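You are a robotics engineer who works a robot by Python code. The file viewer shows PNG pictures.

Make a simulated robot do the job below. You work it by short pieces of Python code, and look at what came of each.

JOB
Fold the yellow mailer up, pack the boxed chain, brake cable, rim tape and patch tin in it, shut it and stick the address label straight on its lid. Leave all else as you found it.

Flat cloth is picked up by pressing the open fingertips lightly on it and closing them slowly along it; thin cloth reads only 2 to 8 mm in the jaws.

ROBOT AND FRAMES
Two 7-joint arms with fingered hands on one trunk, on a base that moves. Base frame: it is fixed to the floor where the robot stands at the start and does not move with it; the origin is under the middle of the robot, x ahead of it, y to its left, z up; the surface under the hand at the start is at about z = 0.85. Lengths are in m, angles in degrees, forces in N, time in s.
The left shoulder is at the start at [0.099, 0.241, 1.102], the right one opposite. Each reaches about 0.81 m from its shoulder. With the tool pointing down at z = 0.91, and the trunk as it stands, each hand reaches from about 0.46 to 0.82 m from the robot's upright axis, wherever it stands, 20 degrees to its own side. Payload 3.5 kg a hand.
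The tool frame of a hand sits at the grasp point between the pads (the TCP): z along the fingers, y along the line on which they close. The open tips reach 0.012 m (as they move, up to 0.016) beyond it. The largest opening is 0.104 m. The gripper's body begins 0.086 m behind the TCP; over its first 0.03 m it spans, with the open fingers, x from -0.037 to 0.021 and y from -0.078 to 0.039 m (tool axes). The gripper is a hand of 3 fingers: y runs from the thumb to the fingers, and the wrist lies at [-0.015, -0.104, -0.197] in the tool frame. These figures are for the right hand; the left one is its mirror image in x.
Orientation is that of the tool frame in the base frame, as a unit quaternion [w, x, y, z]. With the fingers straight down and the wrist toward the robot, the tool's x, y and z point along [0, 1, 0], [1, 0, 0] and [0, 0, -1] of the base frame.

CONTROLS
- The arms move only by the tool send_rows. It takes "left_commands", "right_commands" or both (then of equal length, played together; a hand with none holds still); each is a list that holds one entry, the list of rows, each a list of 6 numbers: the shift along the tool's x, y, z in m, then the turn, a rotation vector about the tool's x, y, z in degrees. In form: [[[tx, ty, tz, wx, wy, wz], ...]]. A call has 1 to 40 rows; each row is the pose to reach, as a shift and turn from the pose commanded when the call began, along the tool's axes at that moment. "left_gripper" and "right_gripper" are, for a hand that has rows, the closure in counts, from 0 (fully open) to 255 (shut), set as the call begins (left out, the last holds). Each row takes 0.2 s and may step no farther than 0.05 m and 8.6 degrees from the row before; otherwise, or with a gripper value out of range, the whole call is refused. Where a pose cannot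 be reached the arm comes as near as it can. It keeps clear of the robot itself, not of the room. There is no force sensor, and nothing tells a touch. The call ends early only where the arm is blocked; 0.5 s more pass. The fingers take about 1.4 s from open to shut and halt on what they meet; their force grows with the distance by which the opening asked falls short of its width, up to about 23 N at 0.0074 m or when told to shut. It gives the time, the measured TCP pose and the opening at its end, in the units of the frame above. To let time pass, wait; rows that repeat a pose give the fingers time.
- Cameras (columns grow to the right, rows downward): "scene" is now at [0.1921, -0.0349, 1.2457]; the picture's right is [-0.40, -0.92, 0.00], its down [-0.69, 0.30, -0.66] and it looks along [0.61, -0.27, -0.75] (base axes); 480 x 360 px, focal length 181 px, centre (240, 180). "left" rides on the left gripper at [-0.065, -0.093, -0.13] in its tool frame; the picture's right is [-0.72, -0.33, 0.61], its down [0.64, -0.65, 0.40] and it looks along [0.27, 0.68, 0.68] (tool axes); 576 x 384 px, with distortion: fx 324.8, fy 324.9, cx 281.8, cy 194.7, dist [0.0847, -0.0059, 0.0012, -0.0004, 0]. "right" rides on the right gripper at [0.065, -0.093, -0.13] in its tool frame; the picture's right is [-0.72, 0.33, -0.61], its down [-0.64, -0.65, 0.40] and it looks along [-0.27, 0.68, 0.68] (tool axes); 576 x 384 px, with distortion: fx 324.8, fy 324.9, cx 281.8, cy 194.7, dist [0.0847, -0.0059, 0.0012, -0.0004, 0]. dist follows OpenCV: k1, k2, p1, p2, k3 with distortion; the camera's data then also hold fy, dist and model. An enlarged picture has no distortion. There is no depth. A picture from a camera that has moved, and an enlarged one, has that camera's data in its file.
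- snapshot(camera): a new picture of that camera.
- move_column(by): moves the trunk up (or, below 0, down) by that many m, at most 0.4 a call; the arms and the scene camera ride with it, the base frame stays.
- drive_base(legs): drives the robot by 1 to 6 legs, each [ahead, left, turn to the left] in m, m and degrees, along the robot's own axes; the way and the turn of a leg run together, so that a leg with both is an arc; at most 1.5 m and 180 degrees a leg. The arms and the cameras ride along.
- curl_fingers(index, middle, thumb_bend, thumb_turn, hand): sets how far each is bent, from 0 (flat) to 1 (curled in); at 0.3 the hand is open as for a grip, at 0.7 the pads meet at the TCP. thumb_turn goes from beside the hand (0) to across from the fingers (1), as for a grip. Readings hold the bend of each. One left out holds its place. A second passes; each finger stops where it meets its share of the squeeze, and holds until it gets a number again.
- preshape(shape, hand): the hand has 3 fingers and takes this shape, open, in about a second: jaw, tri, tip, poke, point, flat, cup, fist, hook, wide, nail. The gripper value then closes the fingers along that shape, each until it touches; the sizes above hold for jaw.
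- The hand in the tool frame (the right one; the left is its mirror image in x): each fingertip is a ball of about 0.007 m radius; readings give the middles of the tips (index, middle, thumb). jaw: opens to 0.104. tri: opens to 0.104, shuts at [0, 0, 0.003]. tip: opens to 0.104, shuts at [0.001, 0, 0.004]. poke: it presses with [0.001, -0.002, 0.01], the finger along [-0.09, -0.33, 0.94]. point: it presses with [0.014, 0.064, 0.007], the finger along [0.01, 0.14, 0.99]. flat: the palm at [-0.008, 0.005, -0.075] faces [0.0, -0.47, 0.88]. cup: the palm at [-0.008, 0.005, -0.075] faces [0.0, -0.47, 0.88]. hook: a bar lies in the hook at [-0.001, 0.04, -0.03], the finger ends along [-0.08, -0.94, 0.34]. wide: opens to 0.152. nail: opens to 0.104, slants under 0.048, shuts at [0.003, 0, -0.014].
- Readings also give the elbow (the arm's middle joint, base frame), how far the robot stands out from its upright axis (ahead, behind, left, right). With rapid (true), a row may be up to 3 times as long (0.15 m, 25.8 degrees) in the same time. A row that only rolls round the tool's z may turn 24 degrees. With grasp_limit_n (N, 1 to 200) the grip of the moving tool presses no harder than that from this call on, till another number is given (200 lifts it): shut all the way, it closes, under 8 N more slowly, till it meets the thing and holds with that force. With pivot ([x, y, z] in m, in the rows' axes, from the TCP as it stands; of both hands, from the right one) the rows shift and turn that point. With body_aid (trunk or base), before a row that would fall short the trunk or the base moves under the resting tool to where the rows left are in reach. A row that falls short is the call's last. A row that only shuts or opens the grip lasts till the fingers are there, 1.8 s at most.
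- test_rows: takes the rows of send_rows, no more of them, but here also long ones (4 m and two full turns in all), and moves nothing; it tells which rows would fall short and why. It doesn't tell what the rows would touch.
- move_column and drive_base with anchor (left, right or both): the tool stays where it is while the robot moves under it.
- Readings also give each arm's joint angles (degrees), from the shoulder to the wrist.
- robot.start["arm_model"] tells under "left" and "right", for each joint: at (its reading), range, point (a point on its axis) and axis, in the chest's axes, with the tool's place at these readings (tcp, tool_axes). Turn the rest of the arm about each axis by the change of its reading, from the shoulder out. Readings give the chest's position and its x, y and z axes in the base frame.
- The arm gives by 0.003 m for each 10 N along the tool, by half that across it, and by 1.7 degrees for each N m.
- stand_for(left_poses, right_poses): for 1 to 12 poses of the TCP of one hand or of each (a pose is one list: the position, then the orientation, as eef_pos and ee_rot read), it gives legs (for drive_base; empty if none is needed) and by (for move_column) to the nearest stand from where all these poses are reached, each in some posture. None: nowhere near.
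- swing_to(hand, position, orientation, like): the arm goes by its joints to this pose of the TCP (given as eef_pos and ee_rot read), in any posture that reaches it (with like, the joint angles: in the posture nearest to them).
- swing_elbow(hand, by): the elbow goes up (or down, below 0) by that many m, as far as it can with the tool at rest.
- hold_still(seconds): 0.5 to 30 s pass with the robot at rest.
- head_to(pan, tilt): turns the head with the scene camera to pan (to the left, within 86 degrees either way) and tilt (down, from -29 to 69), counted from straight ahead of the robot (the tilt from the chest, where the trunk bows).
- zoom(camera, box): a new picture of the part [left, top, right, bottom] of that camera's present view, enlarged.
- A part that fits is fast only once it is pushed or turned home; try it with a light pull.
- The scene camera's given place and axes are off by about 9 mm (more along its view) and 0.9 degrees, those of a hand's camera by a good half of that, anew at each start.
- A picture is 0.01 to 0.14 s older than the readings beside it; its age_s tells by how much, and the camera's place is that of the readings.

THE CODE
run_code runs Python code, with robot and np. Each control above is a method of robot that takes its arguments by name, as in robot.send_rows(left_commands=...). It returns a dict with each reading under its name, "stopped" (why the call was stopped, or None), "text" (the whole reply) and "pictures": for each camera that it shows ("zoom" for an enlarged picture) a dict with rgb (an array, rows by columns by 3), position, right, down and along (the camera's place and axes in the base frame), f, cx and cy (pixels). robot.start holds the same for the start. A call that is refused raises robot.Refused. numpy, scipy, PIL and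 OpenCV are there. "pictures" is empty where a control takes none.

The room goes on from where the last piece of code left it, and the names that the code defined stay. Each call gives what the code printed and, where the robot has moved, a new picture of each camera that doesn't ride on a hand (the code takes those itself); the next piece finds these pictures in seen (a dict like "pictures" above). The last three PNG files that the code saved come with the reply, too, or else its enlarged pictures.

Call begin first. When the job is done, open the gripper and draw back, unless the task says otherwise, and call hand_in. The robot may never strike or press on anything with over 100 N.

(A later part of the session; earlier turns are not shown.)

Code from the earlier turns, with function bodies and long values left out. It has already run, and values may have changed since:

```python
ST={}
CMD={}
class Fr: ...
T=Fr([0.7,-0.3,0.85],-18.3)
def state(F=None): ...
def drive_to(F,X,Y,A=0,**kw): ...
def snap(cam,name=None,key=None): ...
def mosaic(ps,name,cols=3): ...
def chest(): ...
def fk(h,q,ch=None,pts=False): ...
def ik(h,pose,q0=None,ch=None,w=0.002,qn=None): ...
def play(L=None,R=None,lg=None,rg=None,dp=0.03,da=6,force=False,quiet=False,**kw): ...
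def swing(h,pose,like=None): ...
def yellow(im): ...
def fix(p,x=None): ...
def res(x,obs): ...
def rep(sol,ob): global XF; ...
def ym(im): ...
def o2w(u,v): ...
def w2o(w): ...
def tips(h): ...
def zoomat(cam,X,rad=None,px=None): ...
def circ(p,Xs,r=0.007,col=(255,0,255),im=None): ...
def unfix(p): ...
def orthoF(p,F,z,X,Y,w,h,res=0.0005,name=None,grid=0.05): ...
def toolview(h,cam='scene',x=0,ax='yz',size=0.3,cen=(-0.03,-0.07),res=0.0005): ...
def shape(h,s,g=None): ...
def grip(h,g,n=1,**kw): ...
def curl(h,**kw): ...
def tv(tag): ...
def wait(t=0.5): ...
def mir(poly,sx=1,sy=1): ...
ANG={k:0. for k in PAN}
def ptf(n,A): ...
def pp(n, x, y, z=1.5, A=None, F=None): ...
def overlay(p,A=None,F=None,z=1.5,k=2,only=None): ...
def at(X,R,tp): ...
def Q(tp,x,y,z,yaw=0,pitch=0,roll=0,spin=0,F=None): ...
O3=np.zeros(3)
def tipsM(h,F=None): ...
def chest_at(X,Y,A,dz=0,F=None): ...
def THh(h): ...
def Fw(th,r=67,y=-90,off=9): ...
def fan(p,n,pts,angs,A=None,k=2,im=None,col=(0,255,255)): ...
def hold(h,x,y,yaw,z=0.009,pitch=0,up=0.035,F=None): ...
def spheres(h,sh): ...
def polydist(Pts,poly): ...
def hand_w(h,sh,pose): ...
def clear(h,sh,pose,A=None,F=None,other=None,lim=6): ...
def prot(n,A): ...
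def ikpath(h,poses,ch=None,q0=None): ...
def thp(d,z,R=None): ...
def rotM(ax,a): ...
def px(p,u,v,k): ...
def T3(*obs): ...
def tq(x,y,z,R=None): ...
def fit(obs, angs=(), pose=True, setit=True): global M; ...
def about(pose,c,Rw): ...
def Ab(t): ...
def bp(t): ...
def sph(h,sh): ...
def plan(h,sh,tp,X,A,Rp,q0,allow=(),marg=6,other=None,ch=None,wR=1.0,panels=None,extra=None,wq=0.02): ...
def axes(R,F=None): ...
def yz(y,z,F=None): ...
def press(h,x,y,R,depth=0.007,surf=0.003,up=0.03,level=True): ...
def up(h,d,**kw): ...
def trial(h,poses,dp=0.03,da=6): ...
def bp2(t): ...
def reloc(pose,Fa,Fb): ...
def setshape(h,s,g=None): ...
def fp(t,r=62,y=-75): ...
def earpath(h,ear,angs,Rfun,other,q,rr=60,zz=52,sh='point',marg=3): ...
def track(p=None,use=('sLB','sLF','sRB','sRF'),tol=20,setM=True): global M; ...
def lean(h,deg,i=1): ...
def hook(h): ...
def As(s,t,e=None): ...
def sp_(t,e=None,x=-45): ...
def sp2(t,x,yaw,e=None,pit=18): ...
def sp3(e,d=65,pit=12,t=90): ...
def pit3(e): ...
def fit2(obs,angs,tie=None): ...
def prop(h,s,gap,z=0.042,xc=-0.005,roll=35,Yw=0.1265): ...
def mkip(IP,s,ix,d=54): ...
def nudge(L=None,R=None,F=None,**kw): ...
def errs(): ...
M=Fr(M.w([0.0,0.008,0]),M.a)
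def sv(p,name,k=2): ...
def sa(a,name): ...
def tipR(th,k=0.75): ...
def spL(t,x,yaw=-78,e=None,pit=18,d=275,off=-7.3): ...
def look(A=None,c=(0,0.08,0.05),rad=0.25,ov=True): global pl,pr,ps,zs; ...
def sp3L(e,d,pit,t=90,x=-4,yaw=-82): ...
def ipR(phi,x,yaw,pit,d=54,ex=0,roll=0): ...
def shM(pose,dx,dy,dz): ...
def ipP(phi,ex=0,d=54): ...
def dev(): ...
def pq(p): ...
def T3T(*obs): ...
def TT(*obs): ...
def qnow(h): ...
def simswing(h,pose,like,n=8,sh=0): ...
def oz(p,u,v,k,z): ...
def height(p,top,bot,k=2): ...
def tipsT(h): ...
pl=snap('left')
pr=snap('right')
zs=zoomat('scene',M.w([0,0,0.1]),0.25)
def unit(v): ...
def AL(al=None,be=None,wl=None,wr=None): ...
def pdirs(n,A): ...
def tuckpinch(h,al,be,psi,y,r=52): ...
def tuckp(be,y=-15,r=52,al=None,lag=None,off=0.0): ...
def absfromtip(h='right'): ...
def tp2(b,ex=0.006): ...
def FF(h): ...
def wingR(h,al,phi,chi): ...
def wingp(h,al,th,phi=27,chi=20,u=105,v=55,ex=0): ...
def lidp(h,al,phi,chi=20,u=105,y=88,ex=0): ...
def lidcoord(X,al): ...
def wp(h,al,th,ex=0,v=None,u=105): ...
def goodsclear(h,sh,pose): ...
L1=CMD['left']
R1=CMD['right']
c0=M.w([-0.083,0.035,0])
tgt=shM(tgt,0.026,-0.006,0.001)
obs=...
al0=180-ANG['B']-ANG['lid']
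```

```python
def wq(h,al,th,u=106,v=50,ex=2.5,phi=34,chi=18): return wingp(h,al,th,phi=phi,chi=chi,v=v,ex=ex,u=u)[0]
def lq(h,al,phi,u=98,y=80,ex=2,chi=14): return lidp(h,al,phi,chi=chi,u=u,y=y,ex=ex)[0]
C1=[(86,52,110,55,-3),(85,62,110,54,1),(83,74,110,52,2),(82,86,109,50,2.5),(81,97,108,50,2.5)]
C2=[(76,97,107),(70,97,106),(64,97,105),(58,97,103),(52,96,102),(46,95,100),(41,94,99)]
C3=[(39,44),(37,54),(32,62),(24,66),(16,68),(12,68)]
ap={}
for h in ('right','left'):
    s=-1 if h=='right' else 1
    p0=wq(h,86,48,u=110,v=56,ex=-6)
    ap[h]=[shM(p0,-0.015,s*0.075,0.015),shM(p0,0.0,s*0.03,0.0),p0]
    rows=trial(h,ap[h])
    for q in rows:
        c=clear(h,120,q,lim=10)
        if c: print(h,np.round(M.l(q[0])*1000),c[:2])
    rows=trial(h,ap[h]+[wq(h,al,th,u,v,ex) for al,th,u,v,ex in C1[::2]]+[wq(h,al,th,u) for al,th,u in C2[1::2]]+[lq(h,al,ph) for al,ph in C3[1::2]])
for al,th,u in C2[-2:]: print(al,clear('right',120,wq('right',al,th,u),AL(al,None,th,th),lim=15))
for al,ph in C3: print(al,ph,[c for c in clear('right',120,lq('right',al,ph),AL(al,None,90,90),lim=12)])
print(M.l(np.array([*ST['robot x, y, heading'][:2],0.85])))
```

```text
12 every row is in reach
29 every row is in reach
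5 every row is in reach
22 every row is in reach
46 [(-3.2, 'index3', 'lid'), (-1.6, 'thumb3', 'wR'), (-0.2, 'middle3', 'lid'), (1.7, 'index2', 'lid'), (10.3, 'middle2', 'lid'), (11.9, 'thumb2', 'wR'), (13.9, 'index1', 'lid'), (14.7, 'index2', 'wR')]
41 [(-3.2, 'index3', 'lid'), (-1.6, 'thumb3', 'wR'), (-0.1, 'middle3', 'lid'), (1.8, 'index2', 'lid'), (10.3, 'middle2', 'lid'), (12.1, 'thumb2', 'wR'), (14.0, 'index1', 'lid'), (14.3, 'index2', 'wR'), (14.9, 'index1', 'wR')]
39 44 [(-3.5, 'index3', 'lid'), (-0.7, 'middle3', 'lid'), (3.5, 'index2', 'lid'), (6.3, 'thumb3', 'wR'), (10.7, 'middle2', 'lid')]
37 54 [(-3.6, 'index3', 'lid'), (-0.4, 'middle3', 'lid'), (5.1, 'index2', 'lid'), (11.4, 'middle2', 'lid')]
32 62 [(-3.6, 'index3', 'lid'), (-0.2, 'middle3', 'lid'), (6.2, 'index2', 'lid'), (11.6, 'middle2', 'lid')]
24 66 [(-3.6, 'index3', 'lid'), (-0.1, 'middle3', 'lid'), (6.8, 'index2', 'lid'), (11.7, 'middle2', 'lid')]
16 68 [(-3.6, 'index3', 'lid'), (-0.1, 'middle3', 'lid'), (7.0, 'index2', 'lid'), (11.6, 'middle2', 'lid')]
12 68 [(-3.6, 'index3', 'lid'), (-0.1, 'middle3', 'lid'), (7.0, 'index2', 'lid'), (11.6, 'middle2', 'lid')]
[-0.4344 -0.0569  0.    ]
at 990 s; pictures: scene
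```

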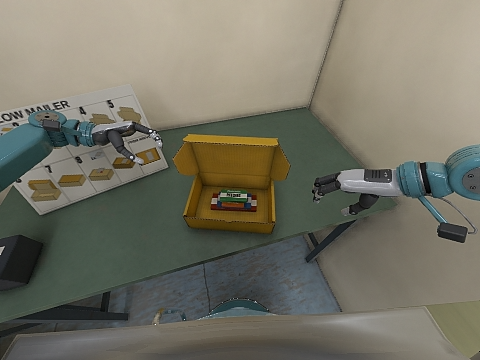

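```python
drive_to(M,-0.45,-0.005,0,anchor='both'); state()
for h in ('right','left'):
    rows=trial(h,ap[h]+[wq(h,al,th,u,v,ex) for al,th,u,v,ex in C1[::2]]+[wq(h,al,th,u) for al,th,u in C2[1::2]]+[lq(h,al,ph) for al,ph in C3[1::2]])
play(R=ap['right'],dp=0.02,quiet=True); play(L=ap['left'],dp=0.02,quiet=True)
state()
for h in ('right','left'): print(h,[lidcoord(t,86) for t in tips(h)])
look(AL(),c=(0.04,0,0.13),rad=0.23)
```

```text
t 993.1 base [-0.5146  0.0347] -21.7 chest [-0.4827  0.0223  0.3876]
left [0.0338 0.0737 0.1858] y [ 0.63 -0.77  0.11] z [-0.63 -0.59 -0.5 ] gap 0.0547 jaw q [61.0, 59.0, -60.8, 76.0, 144.5, -62.5, -20.4] elb [-0.14  0.41  0.3 ]
right [-0.2477 -0.3278  0.1602] y [0.69 0.71 0.17] z [ 0.12  0.13 -0.98] gap 0.0526 jaw q [92.4, 82.4, -96.8, 124.1, 112.3, -41.5, -39.9] elb [-0.6  -0.51  0.38]
29 every row is in reach
22 every row is in reach
t 1000.2 base [-0.5146  0.0347] -21.7 chest [-0.4843  0.0221  0.3911]
left [ 0.0251 -0.0142  0.1917] y [ 0.57 -0.82  0.06] z [-0.76 -0.55 -0.35] gap 0.0546 jaw q [60.7, 41.1, -54.1, 64.5, 138.0, -69.0, -11.9] elb [-0.12  0.33  0.26]
right [-0.0775 -0.2885  0.1868] y [0.97 0.22 0.05] z [-0.19  0.92 -0.35] gap 0.0526 jaw q [63.5, 39.6, -59.4, 62.4, 140.9, -67.6, -13.6] elb [-0.41 -0.45  0.27]
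right [array([ 111.5, -123.7,  -27.2]), array([  95.8, -128.3,  -30. ]), array([ 106.7, -164.4,   28.2])]
left [array([116.9, 121.7, -22.3]), array([100.6, 126. , -24.3]), array([111.8, 162.9,  33.6])]
at 1000 s; pictures: scene, a.png, b.png, c.png
```

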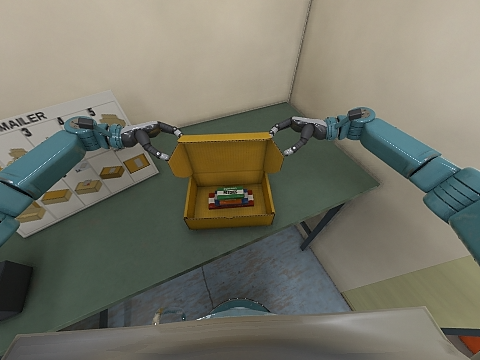

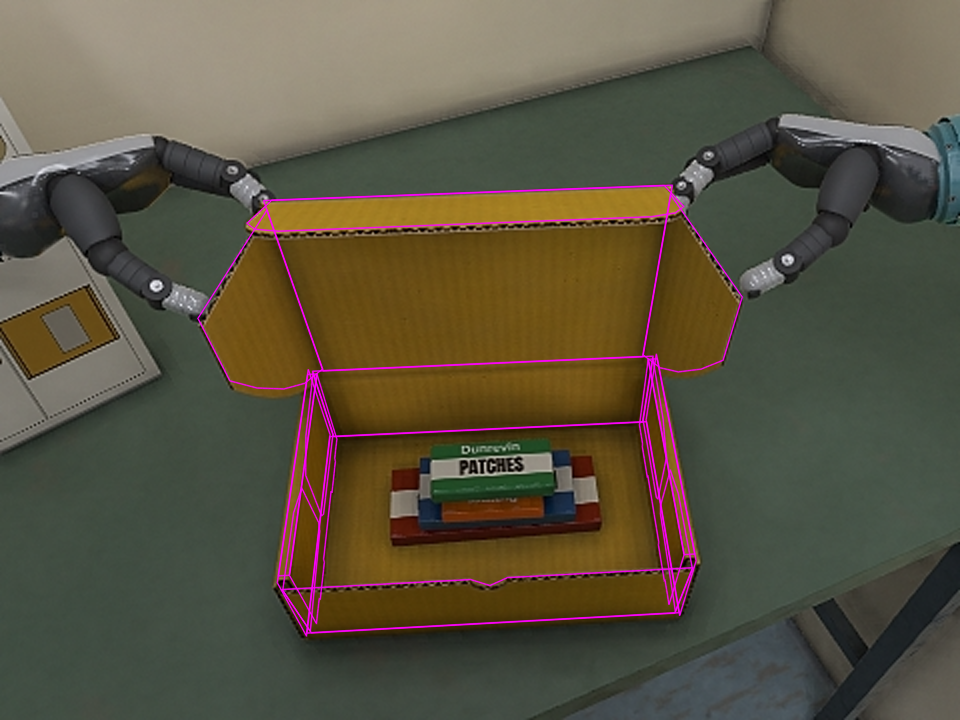

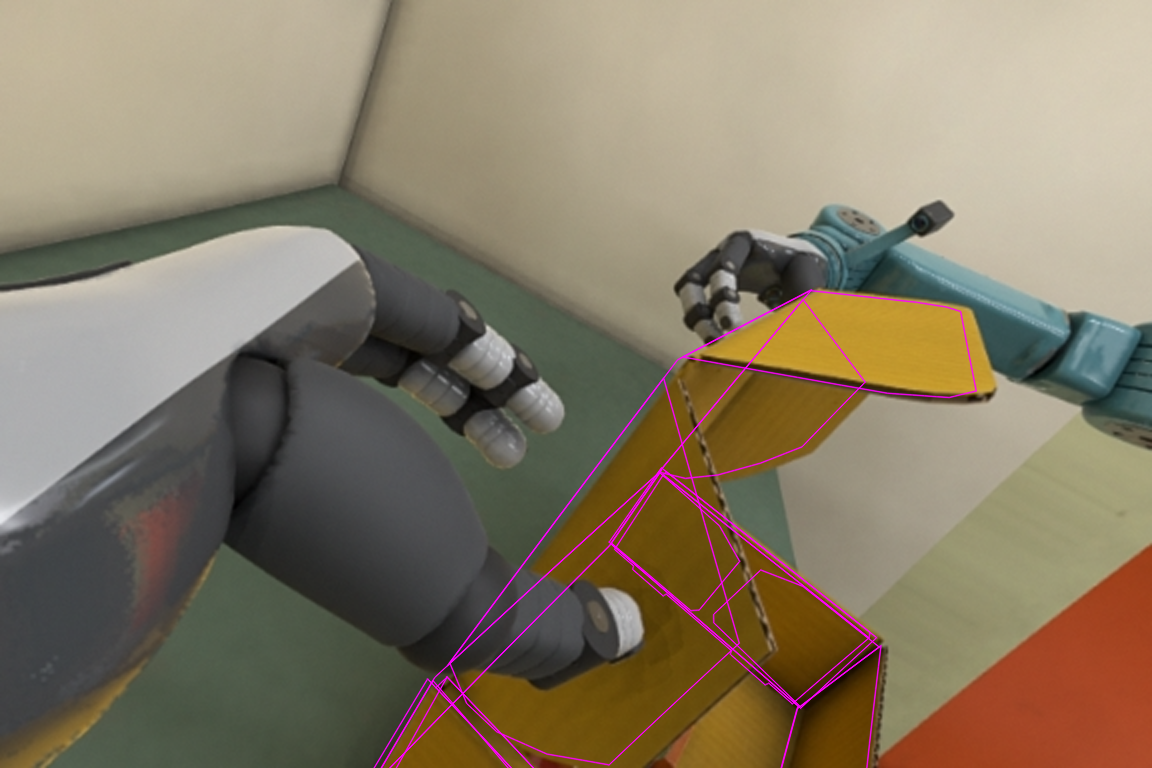

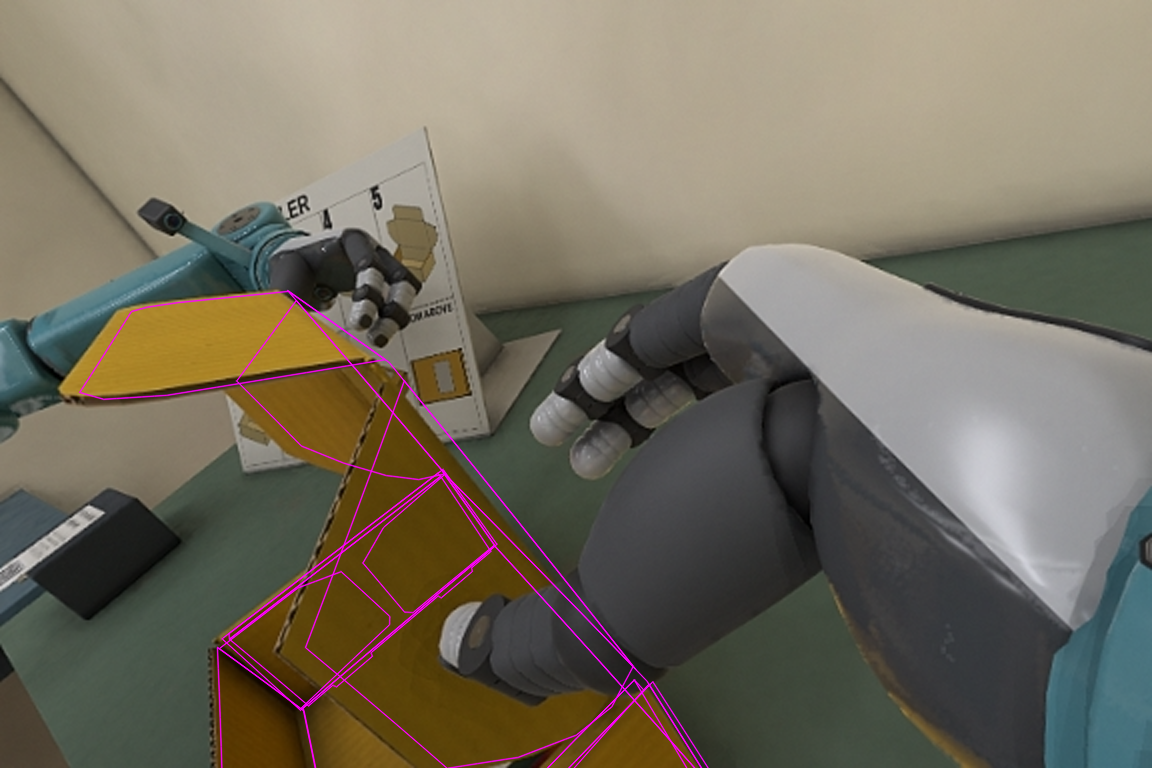

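```python
play(L=[wq('left',al,th,u,v,ex) for al,th,u,v,ex in C1],R=[wq('right',al,th,u,v,ex) for al,th,u,v,ex in C1],dp=0.004,quiet=True)
dev()
for h in ('right','left'): print(h,[lidcoord(t,81) for t in tips(h)])
look(AL(80,None,96,96),c=(0.04,0,0.13),rad=0.2)
```

```text
left dev mm [-0.7  0.5  1.7] rot [ 0.   0.1 -0. ] ft [[-6.3, 35.1, 4.1], [11.1, 33.2, 4.5], [0.1, -35.2, 3.0]]
right dev mm [ 0.2 -1.9 -2. ] rot [-0.4  0.2  0.2] ft [[5.8, 34.5, 3.9], [-10.8, 34.3, 3.6], [0.1, -35.7, 2.1]]
right [array([111. , -75.6,  -4.1]), array([ 95.3, -80.3,  -6.9]), array([ 106.6, -118. ,   52. ])]
left [array([115.4,  73.7,  -4.1]), array([98.7, 78.9, -5.3]), array([109.8, 115.5,  52.5])]
at 1004 s; pictures: scene, a.png, b.png, c.png
```

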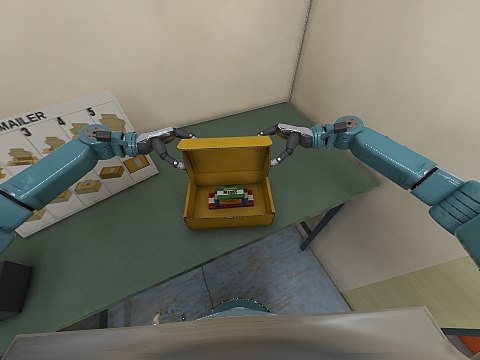

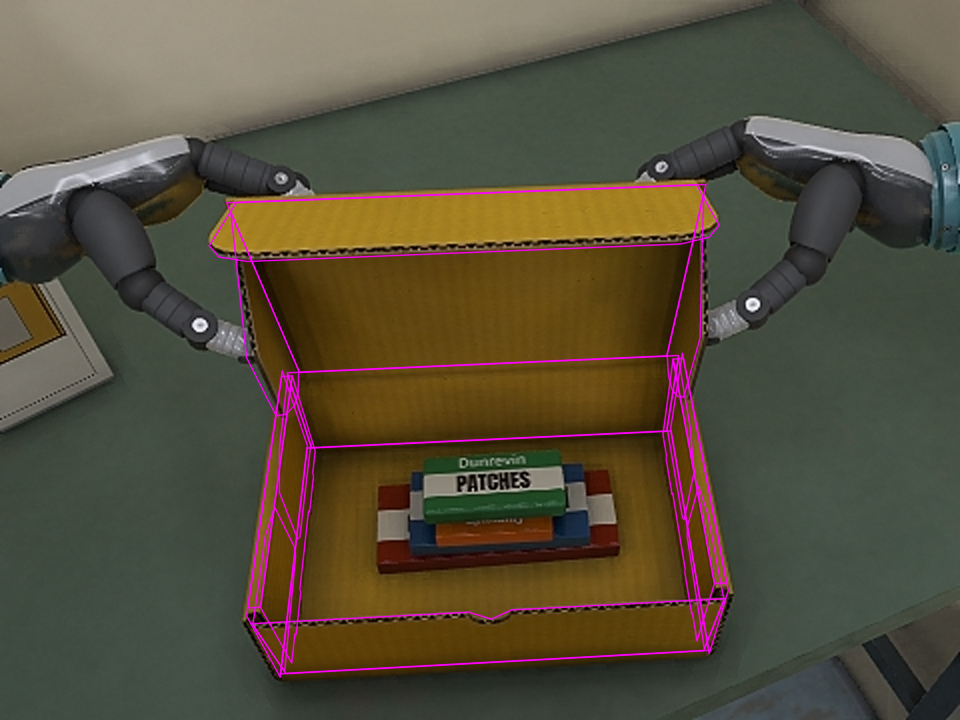

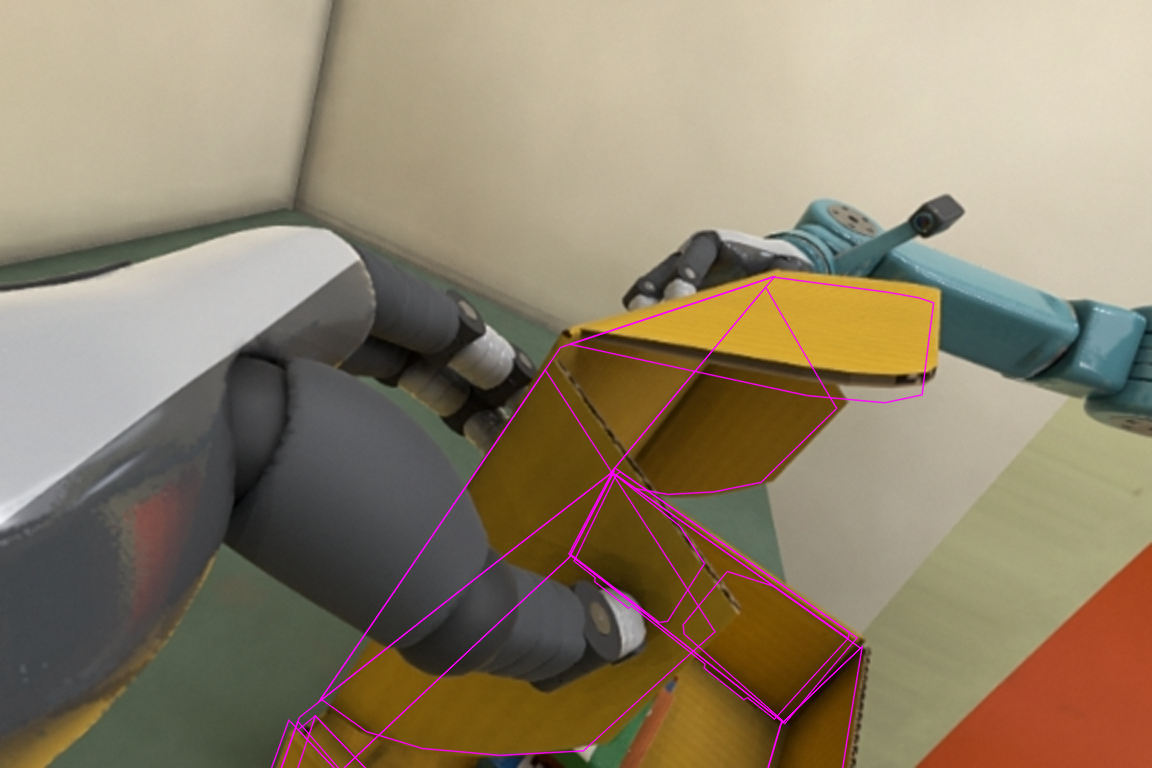

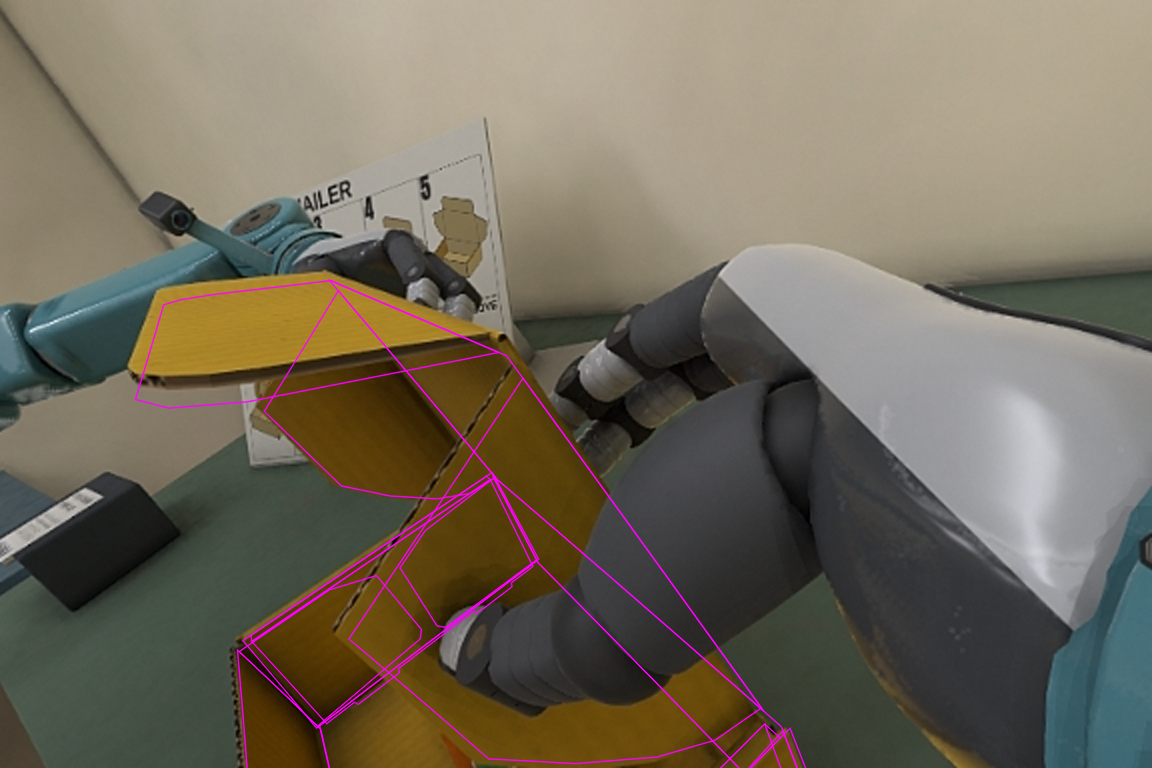

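```python
import inspect
print(C2 if 'C2' in globals() else None)
print(C3 if 'C3' in globals() else None)
state()
```

```text
[(76, 97, 107), (70, 97, 106), (64, 97, 105), (58, 97, 103), (52, 96, 102), (46, 95, 100), (41, 94, 99)]
[(39, 44), (37, 54), (32, 62), (24, 66), (16, 68), (12, 68)]
t 1003.9 base [-0.5146  0.0347] -21.7 chest [-0.4819  0.0234  0.3894]
left [-0.0183 -0.0478  0.1857] y [ 0.56 -0.82  0.13] z [-0.73 -0.56 -0.39] gap 0.055 jaw q [56.4, 43.3, -55.3, 79.6, 135.9, -56.6, -11.3] elb [-0.13  0.34  0.25]
right [-0.0898 -0.2321  0.182 ] y [0.97 0.22 0.12] z [-0.16  0.91 -0.39] gap 0.0548 jaw q [58.5, 42.1, -58.7, 79.0, 137.0, -54.9, -12.0] elb [-0.43 -0.45  0.25]
at 1004 s; pictures: none, as the robot has not moved
```

```python
play(L=[wq('left',*c) for c in C2[:3]],R=[wq('right',*c) for c in C2[:3]],dp=0.004)
print(tipsM('left'),tipsM('right'))
look(AL(64,None,97,97),c=(0.03,0,0.12),rad=0.22)
```

```text
[[ 37.5  75.2 183.9]
 [ 46.5  79.4 169.7]
 [-10.4 115.9 154.4]] [[  39.8  -75.6  180.5]
 [  49.4  -80.2  166.8]
 [  -7.9 -116.9  150.3]]
at 1006 s; pictures: scene, a.png, b.png, c.png
```

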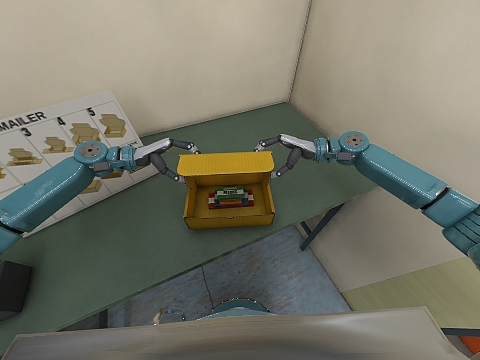

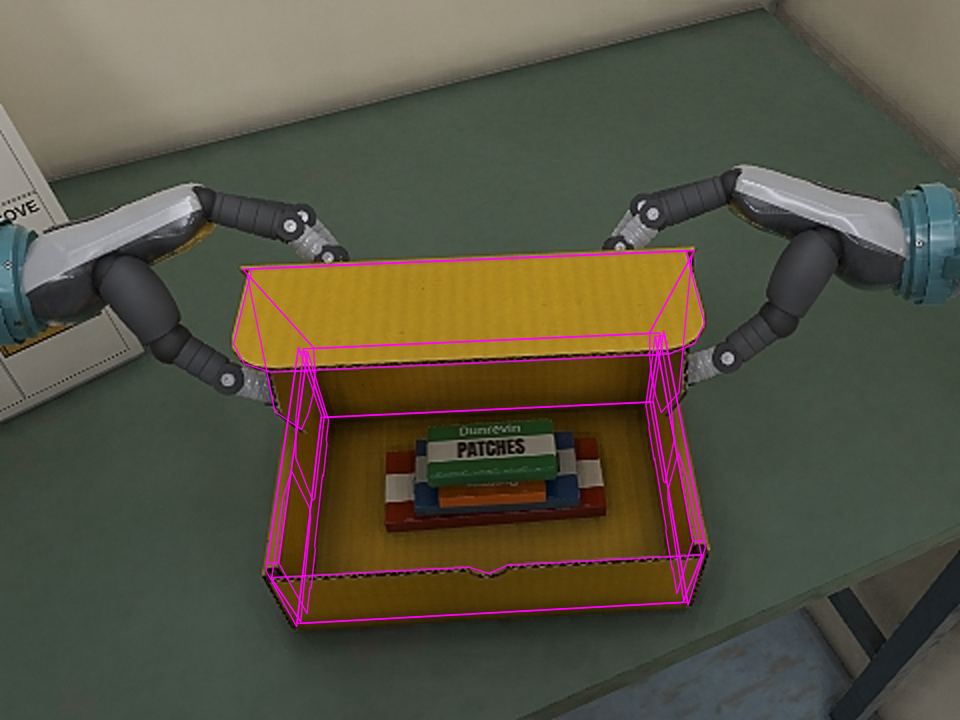

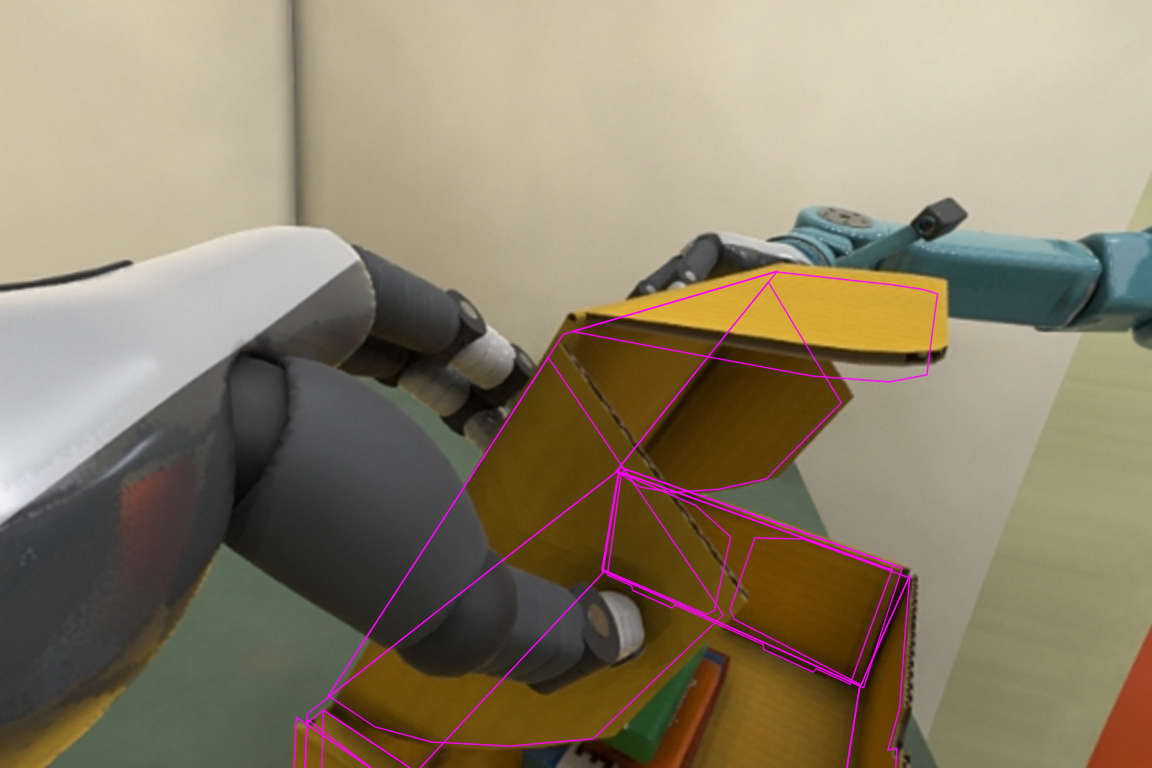

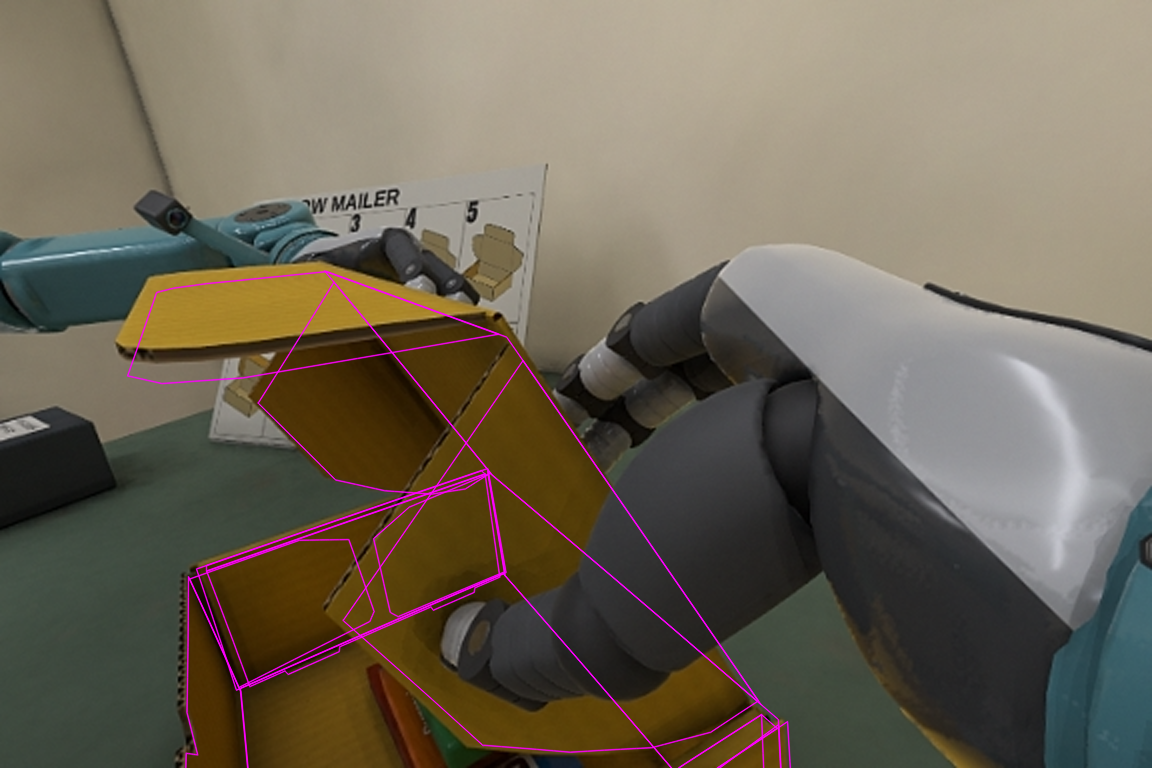

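```python
play(L=[wq('left',*c) for c in C2[3:5]],R=[wq('right',*c) for c in C2[3:5]],dp=0.004)
print(tipsM('left'),tipsM('right'))
look(AL(52,None,96,96),c=(0.03,0,0.12),rad=0.22,ov=False)
```

```text
left err(T) mm [-0.7  1.4  2.8] deg 0.2
right err(T) mm [ 0.9 -3.9 -1.4] deg 0.3
[[ 18.7  75.2 170.4]
 [ 30.2  80.3 158.3]
 [-22.1 117.  131.5]] [[  20.9  -77.   167.5]
 [  34.3  -82.6  155.5]
 [ -18.3 -120.   126.3]]
at 1008 s; pictures: scene, a.png, b.png, c.png
```

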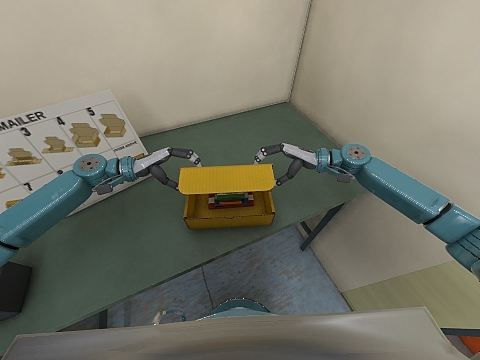

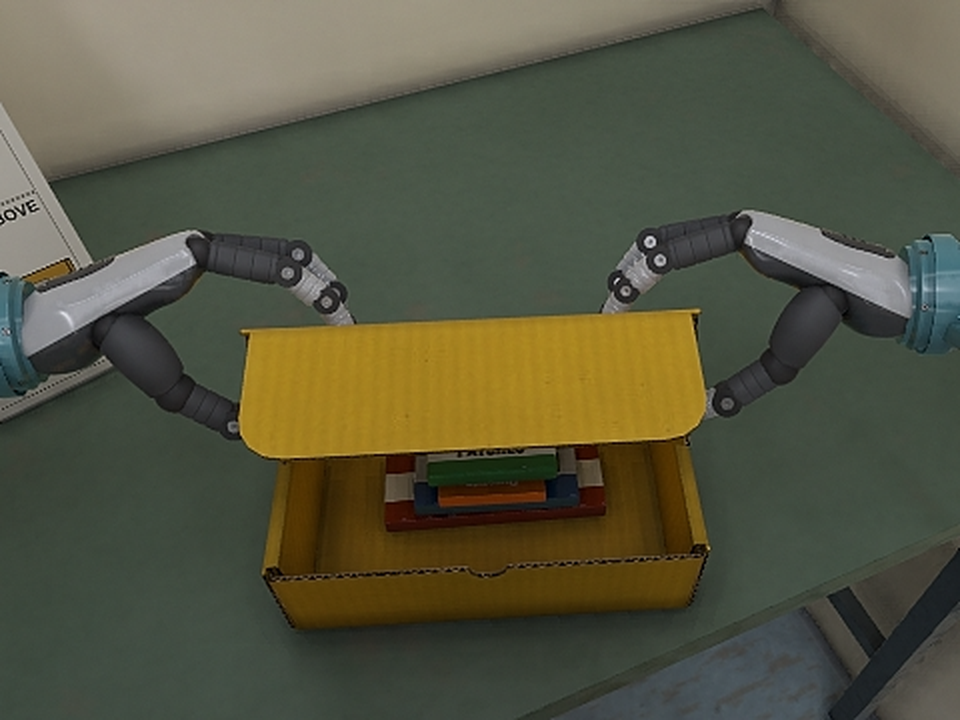

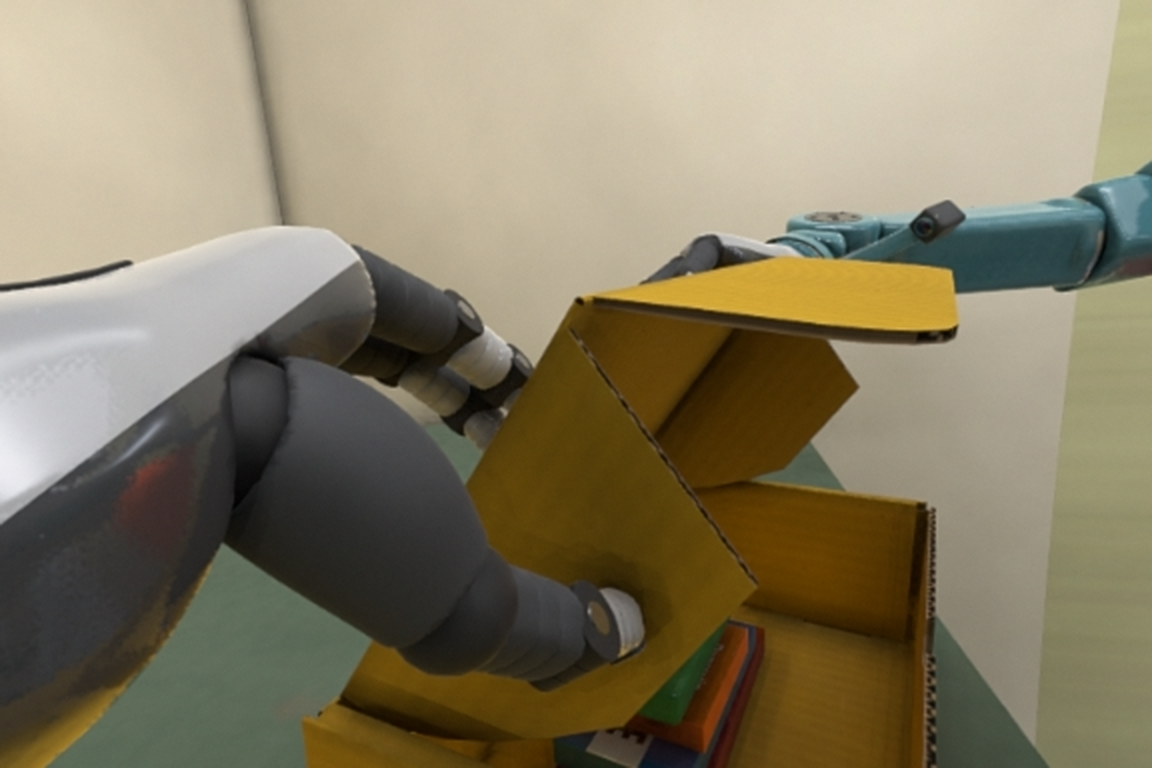

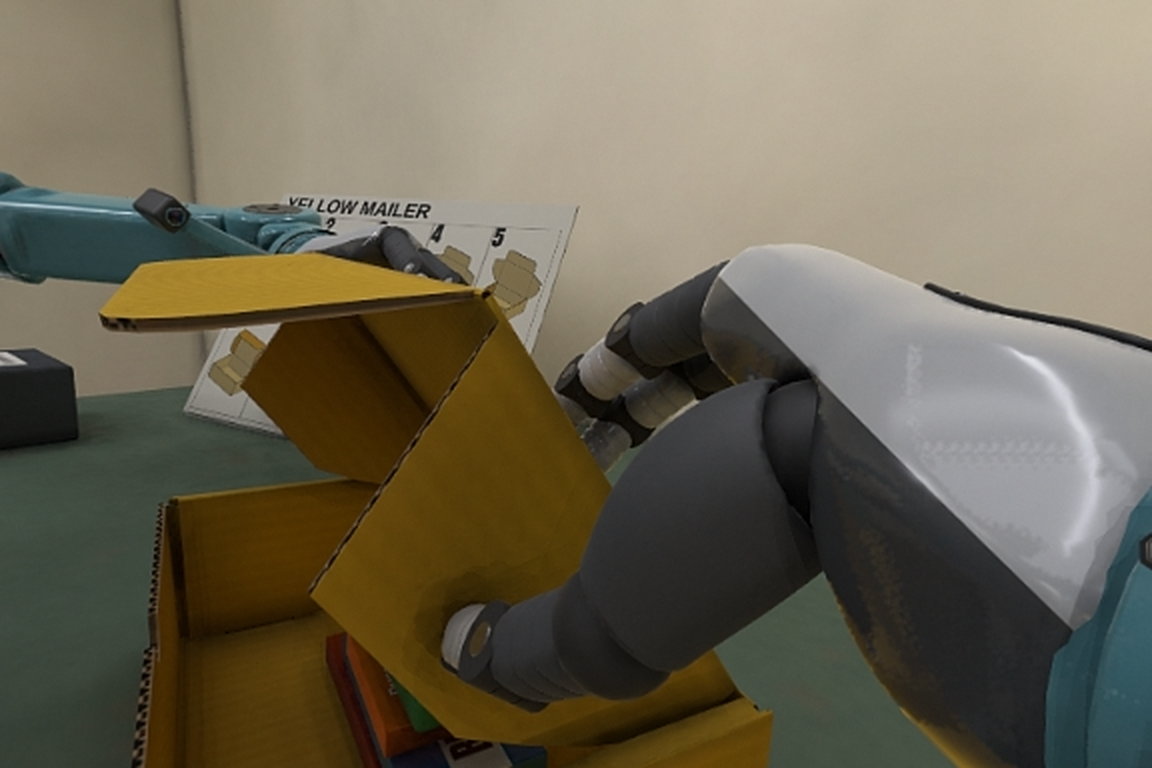

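```python
play(L=[wq('left',*c) for c in C2[5:]],R=[wq('right',*c) for c in C2[5:]],dp=0.004)
print(tipsM('left'),tipsM('right'))
look(AL(41,None,94,94),c=(0.03,0,0.10),rad=0.22,ov=False)
```

```text
[[  5.7  77.2 152.5]
 [ 19.   81.2 143.5]
 [-27.4 116.9 106.6]] [[   7.   -77.9  151.7]
 [  21.   -83.2  144.2]
 [ -26.1 -120.8  106.6]]
at 1009 s; pictures: scene, a.png, b.png, c.png
```

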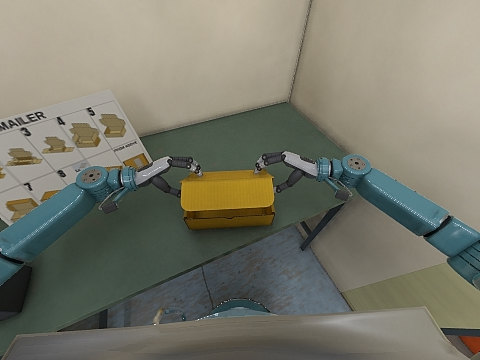

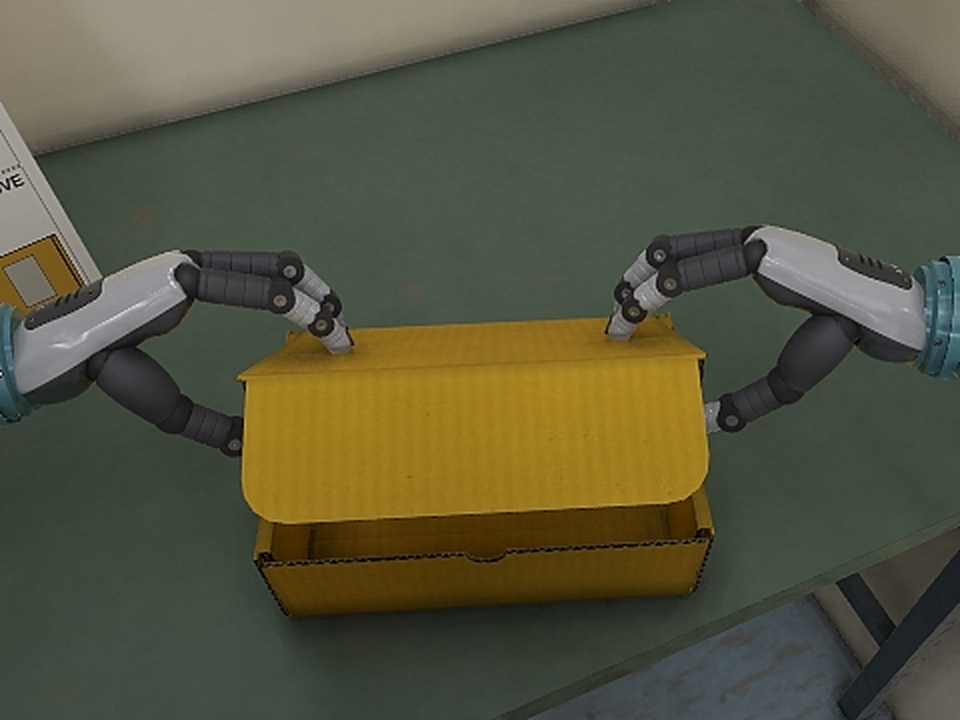

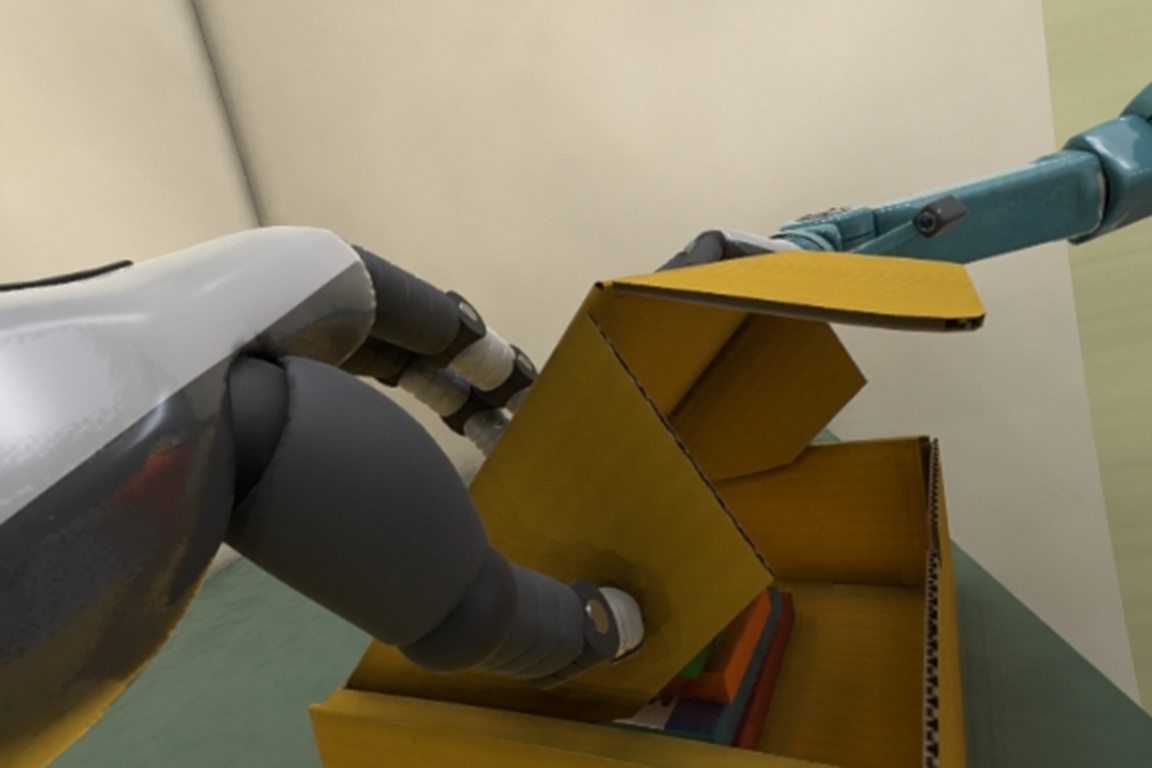

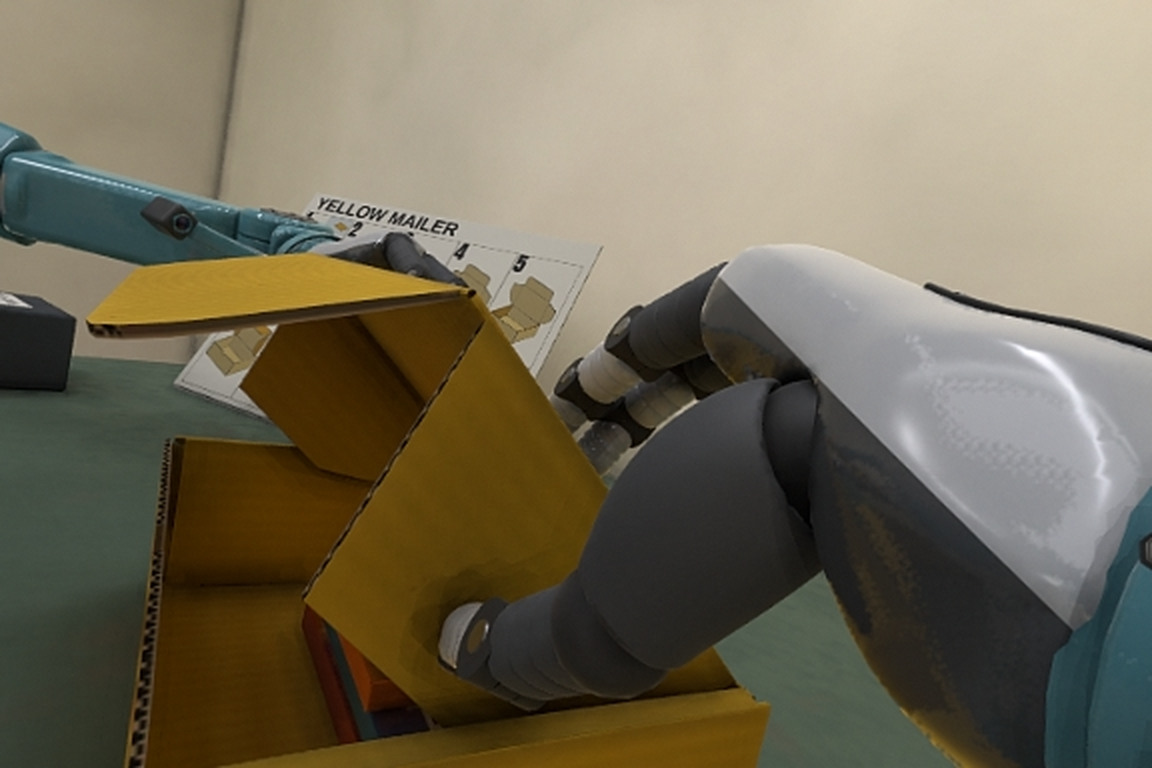

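```python
play(L=[lq('left',*c) for c in C3[:4]],R=[lq('right',*c) for c in C3[:4]],dp=0.005)
print(tipsM('left'),tipsM('right'))
look(AL(24,None,90,90),c=(0.0,0,0.08),rad=0.22,ov=False)
```

```text
[[-12.8  80.4 129. ]
 [  3.2  82.3 124.8]
 [-19.6 144.8 102.3]] [[ -12.   -80.9  125.7]
 [   4.4  -82.4  123.1]
 [ -17.8 -145.9  100.5]]
at 1012 s; pictures: scene, a.png, b.png, c.png
```

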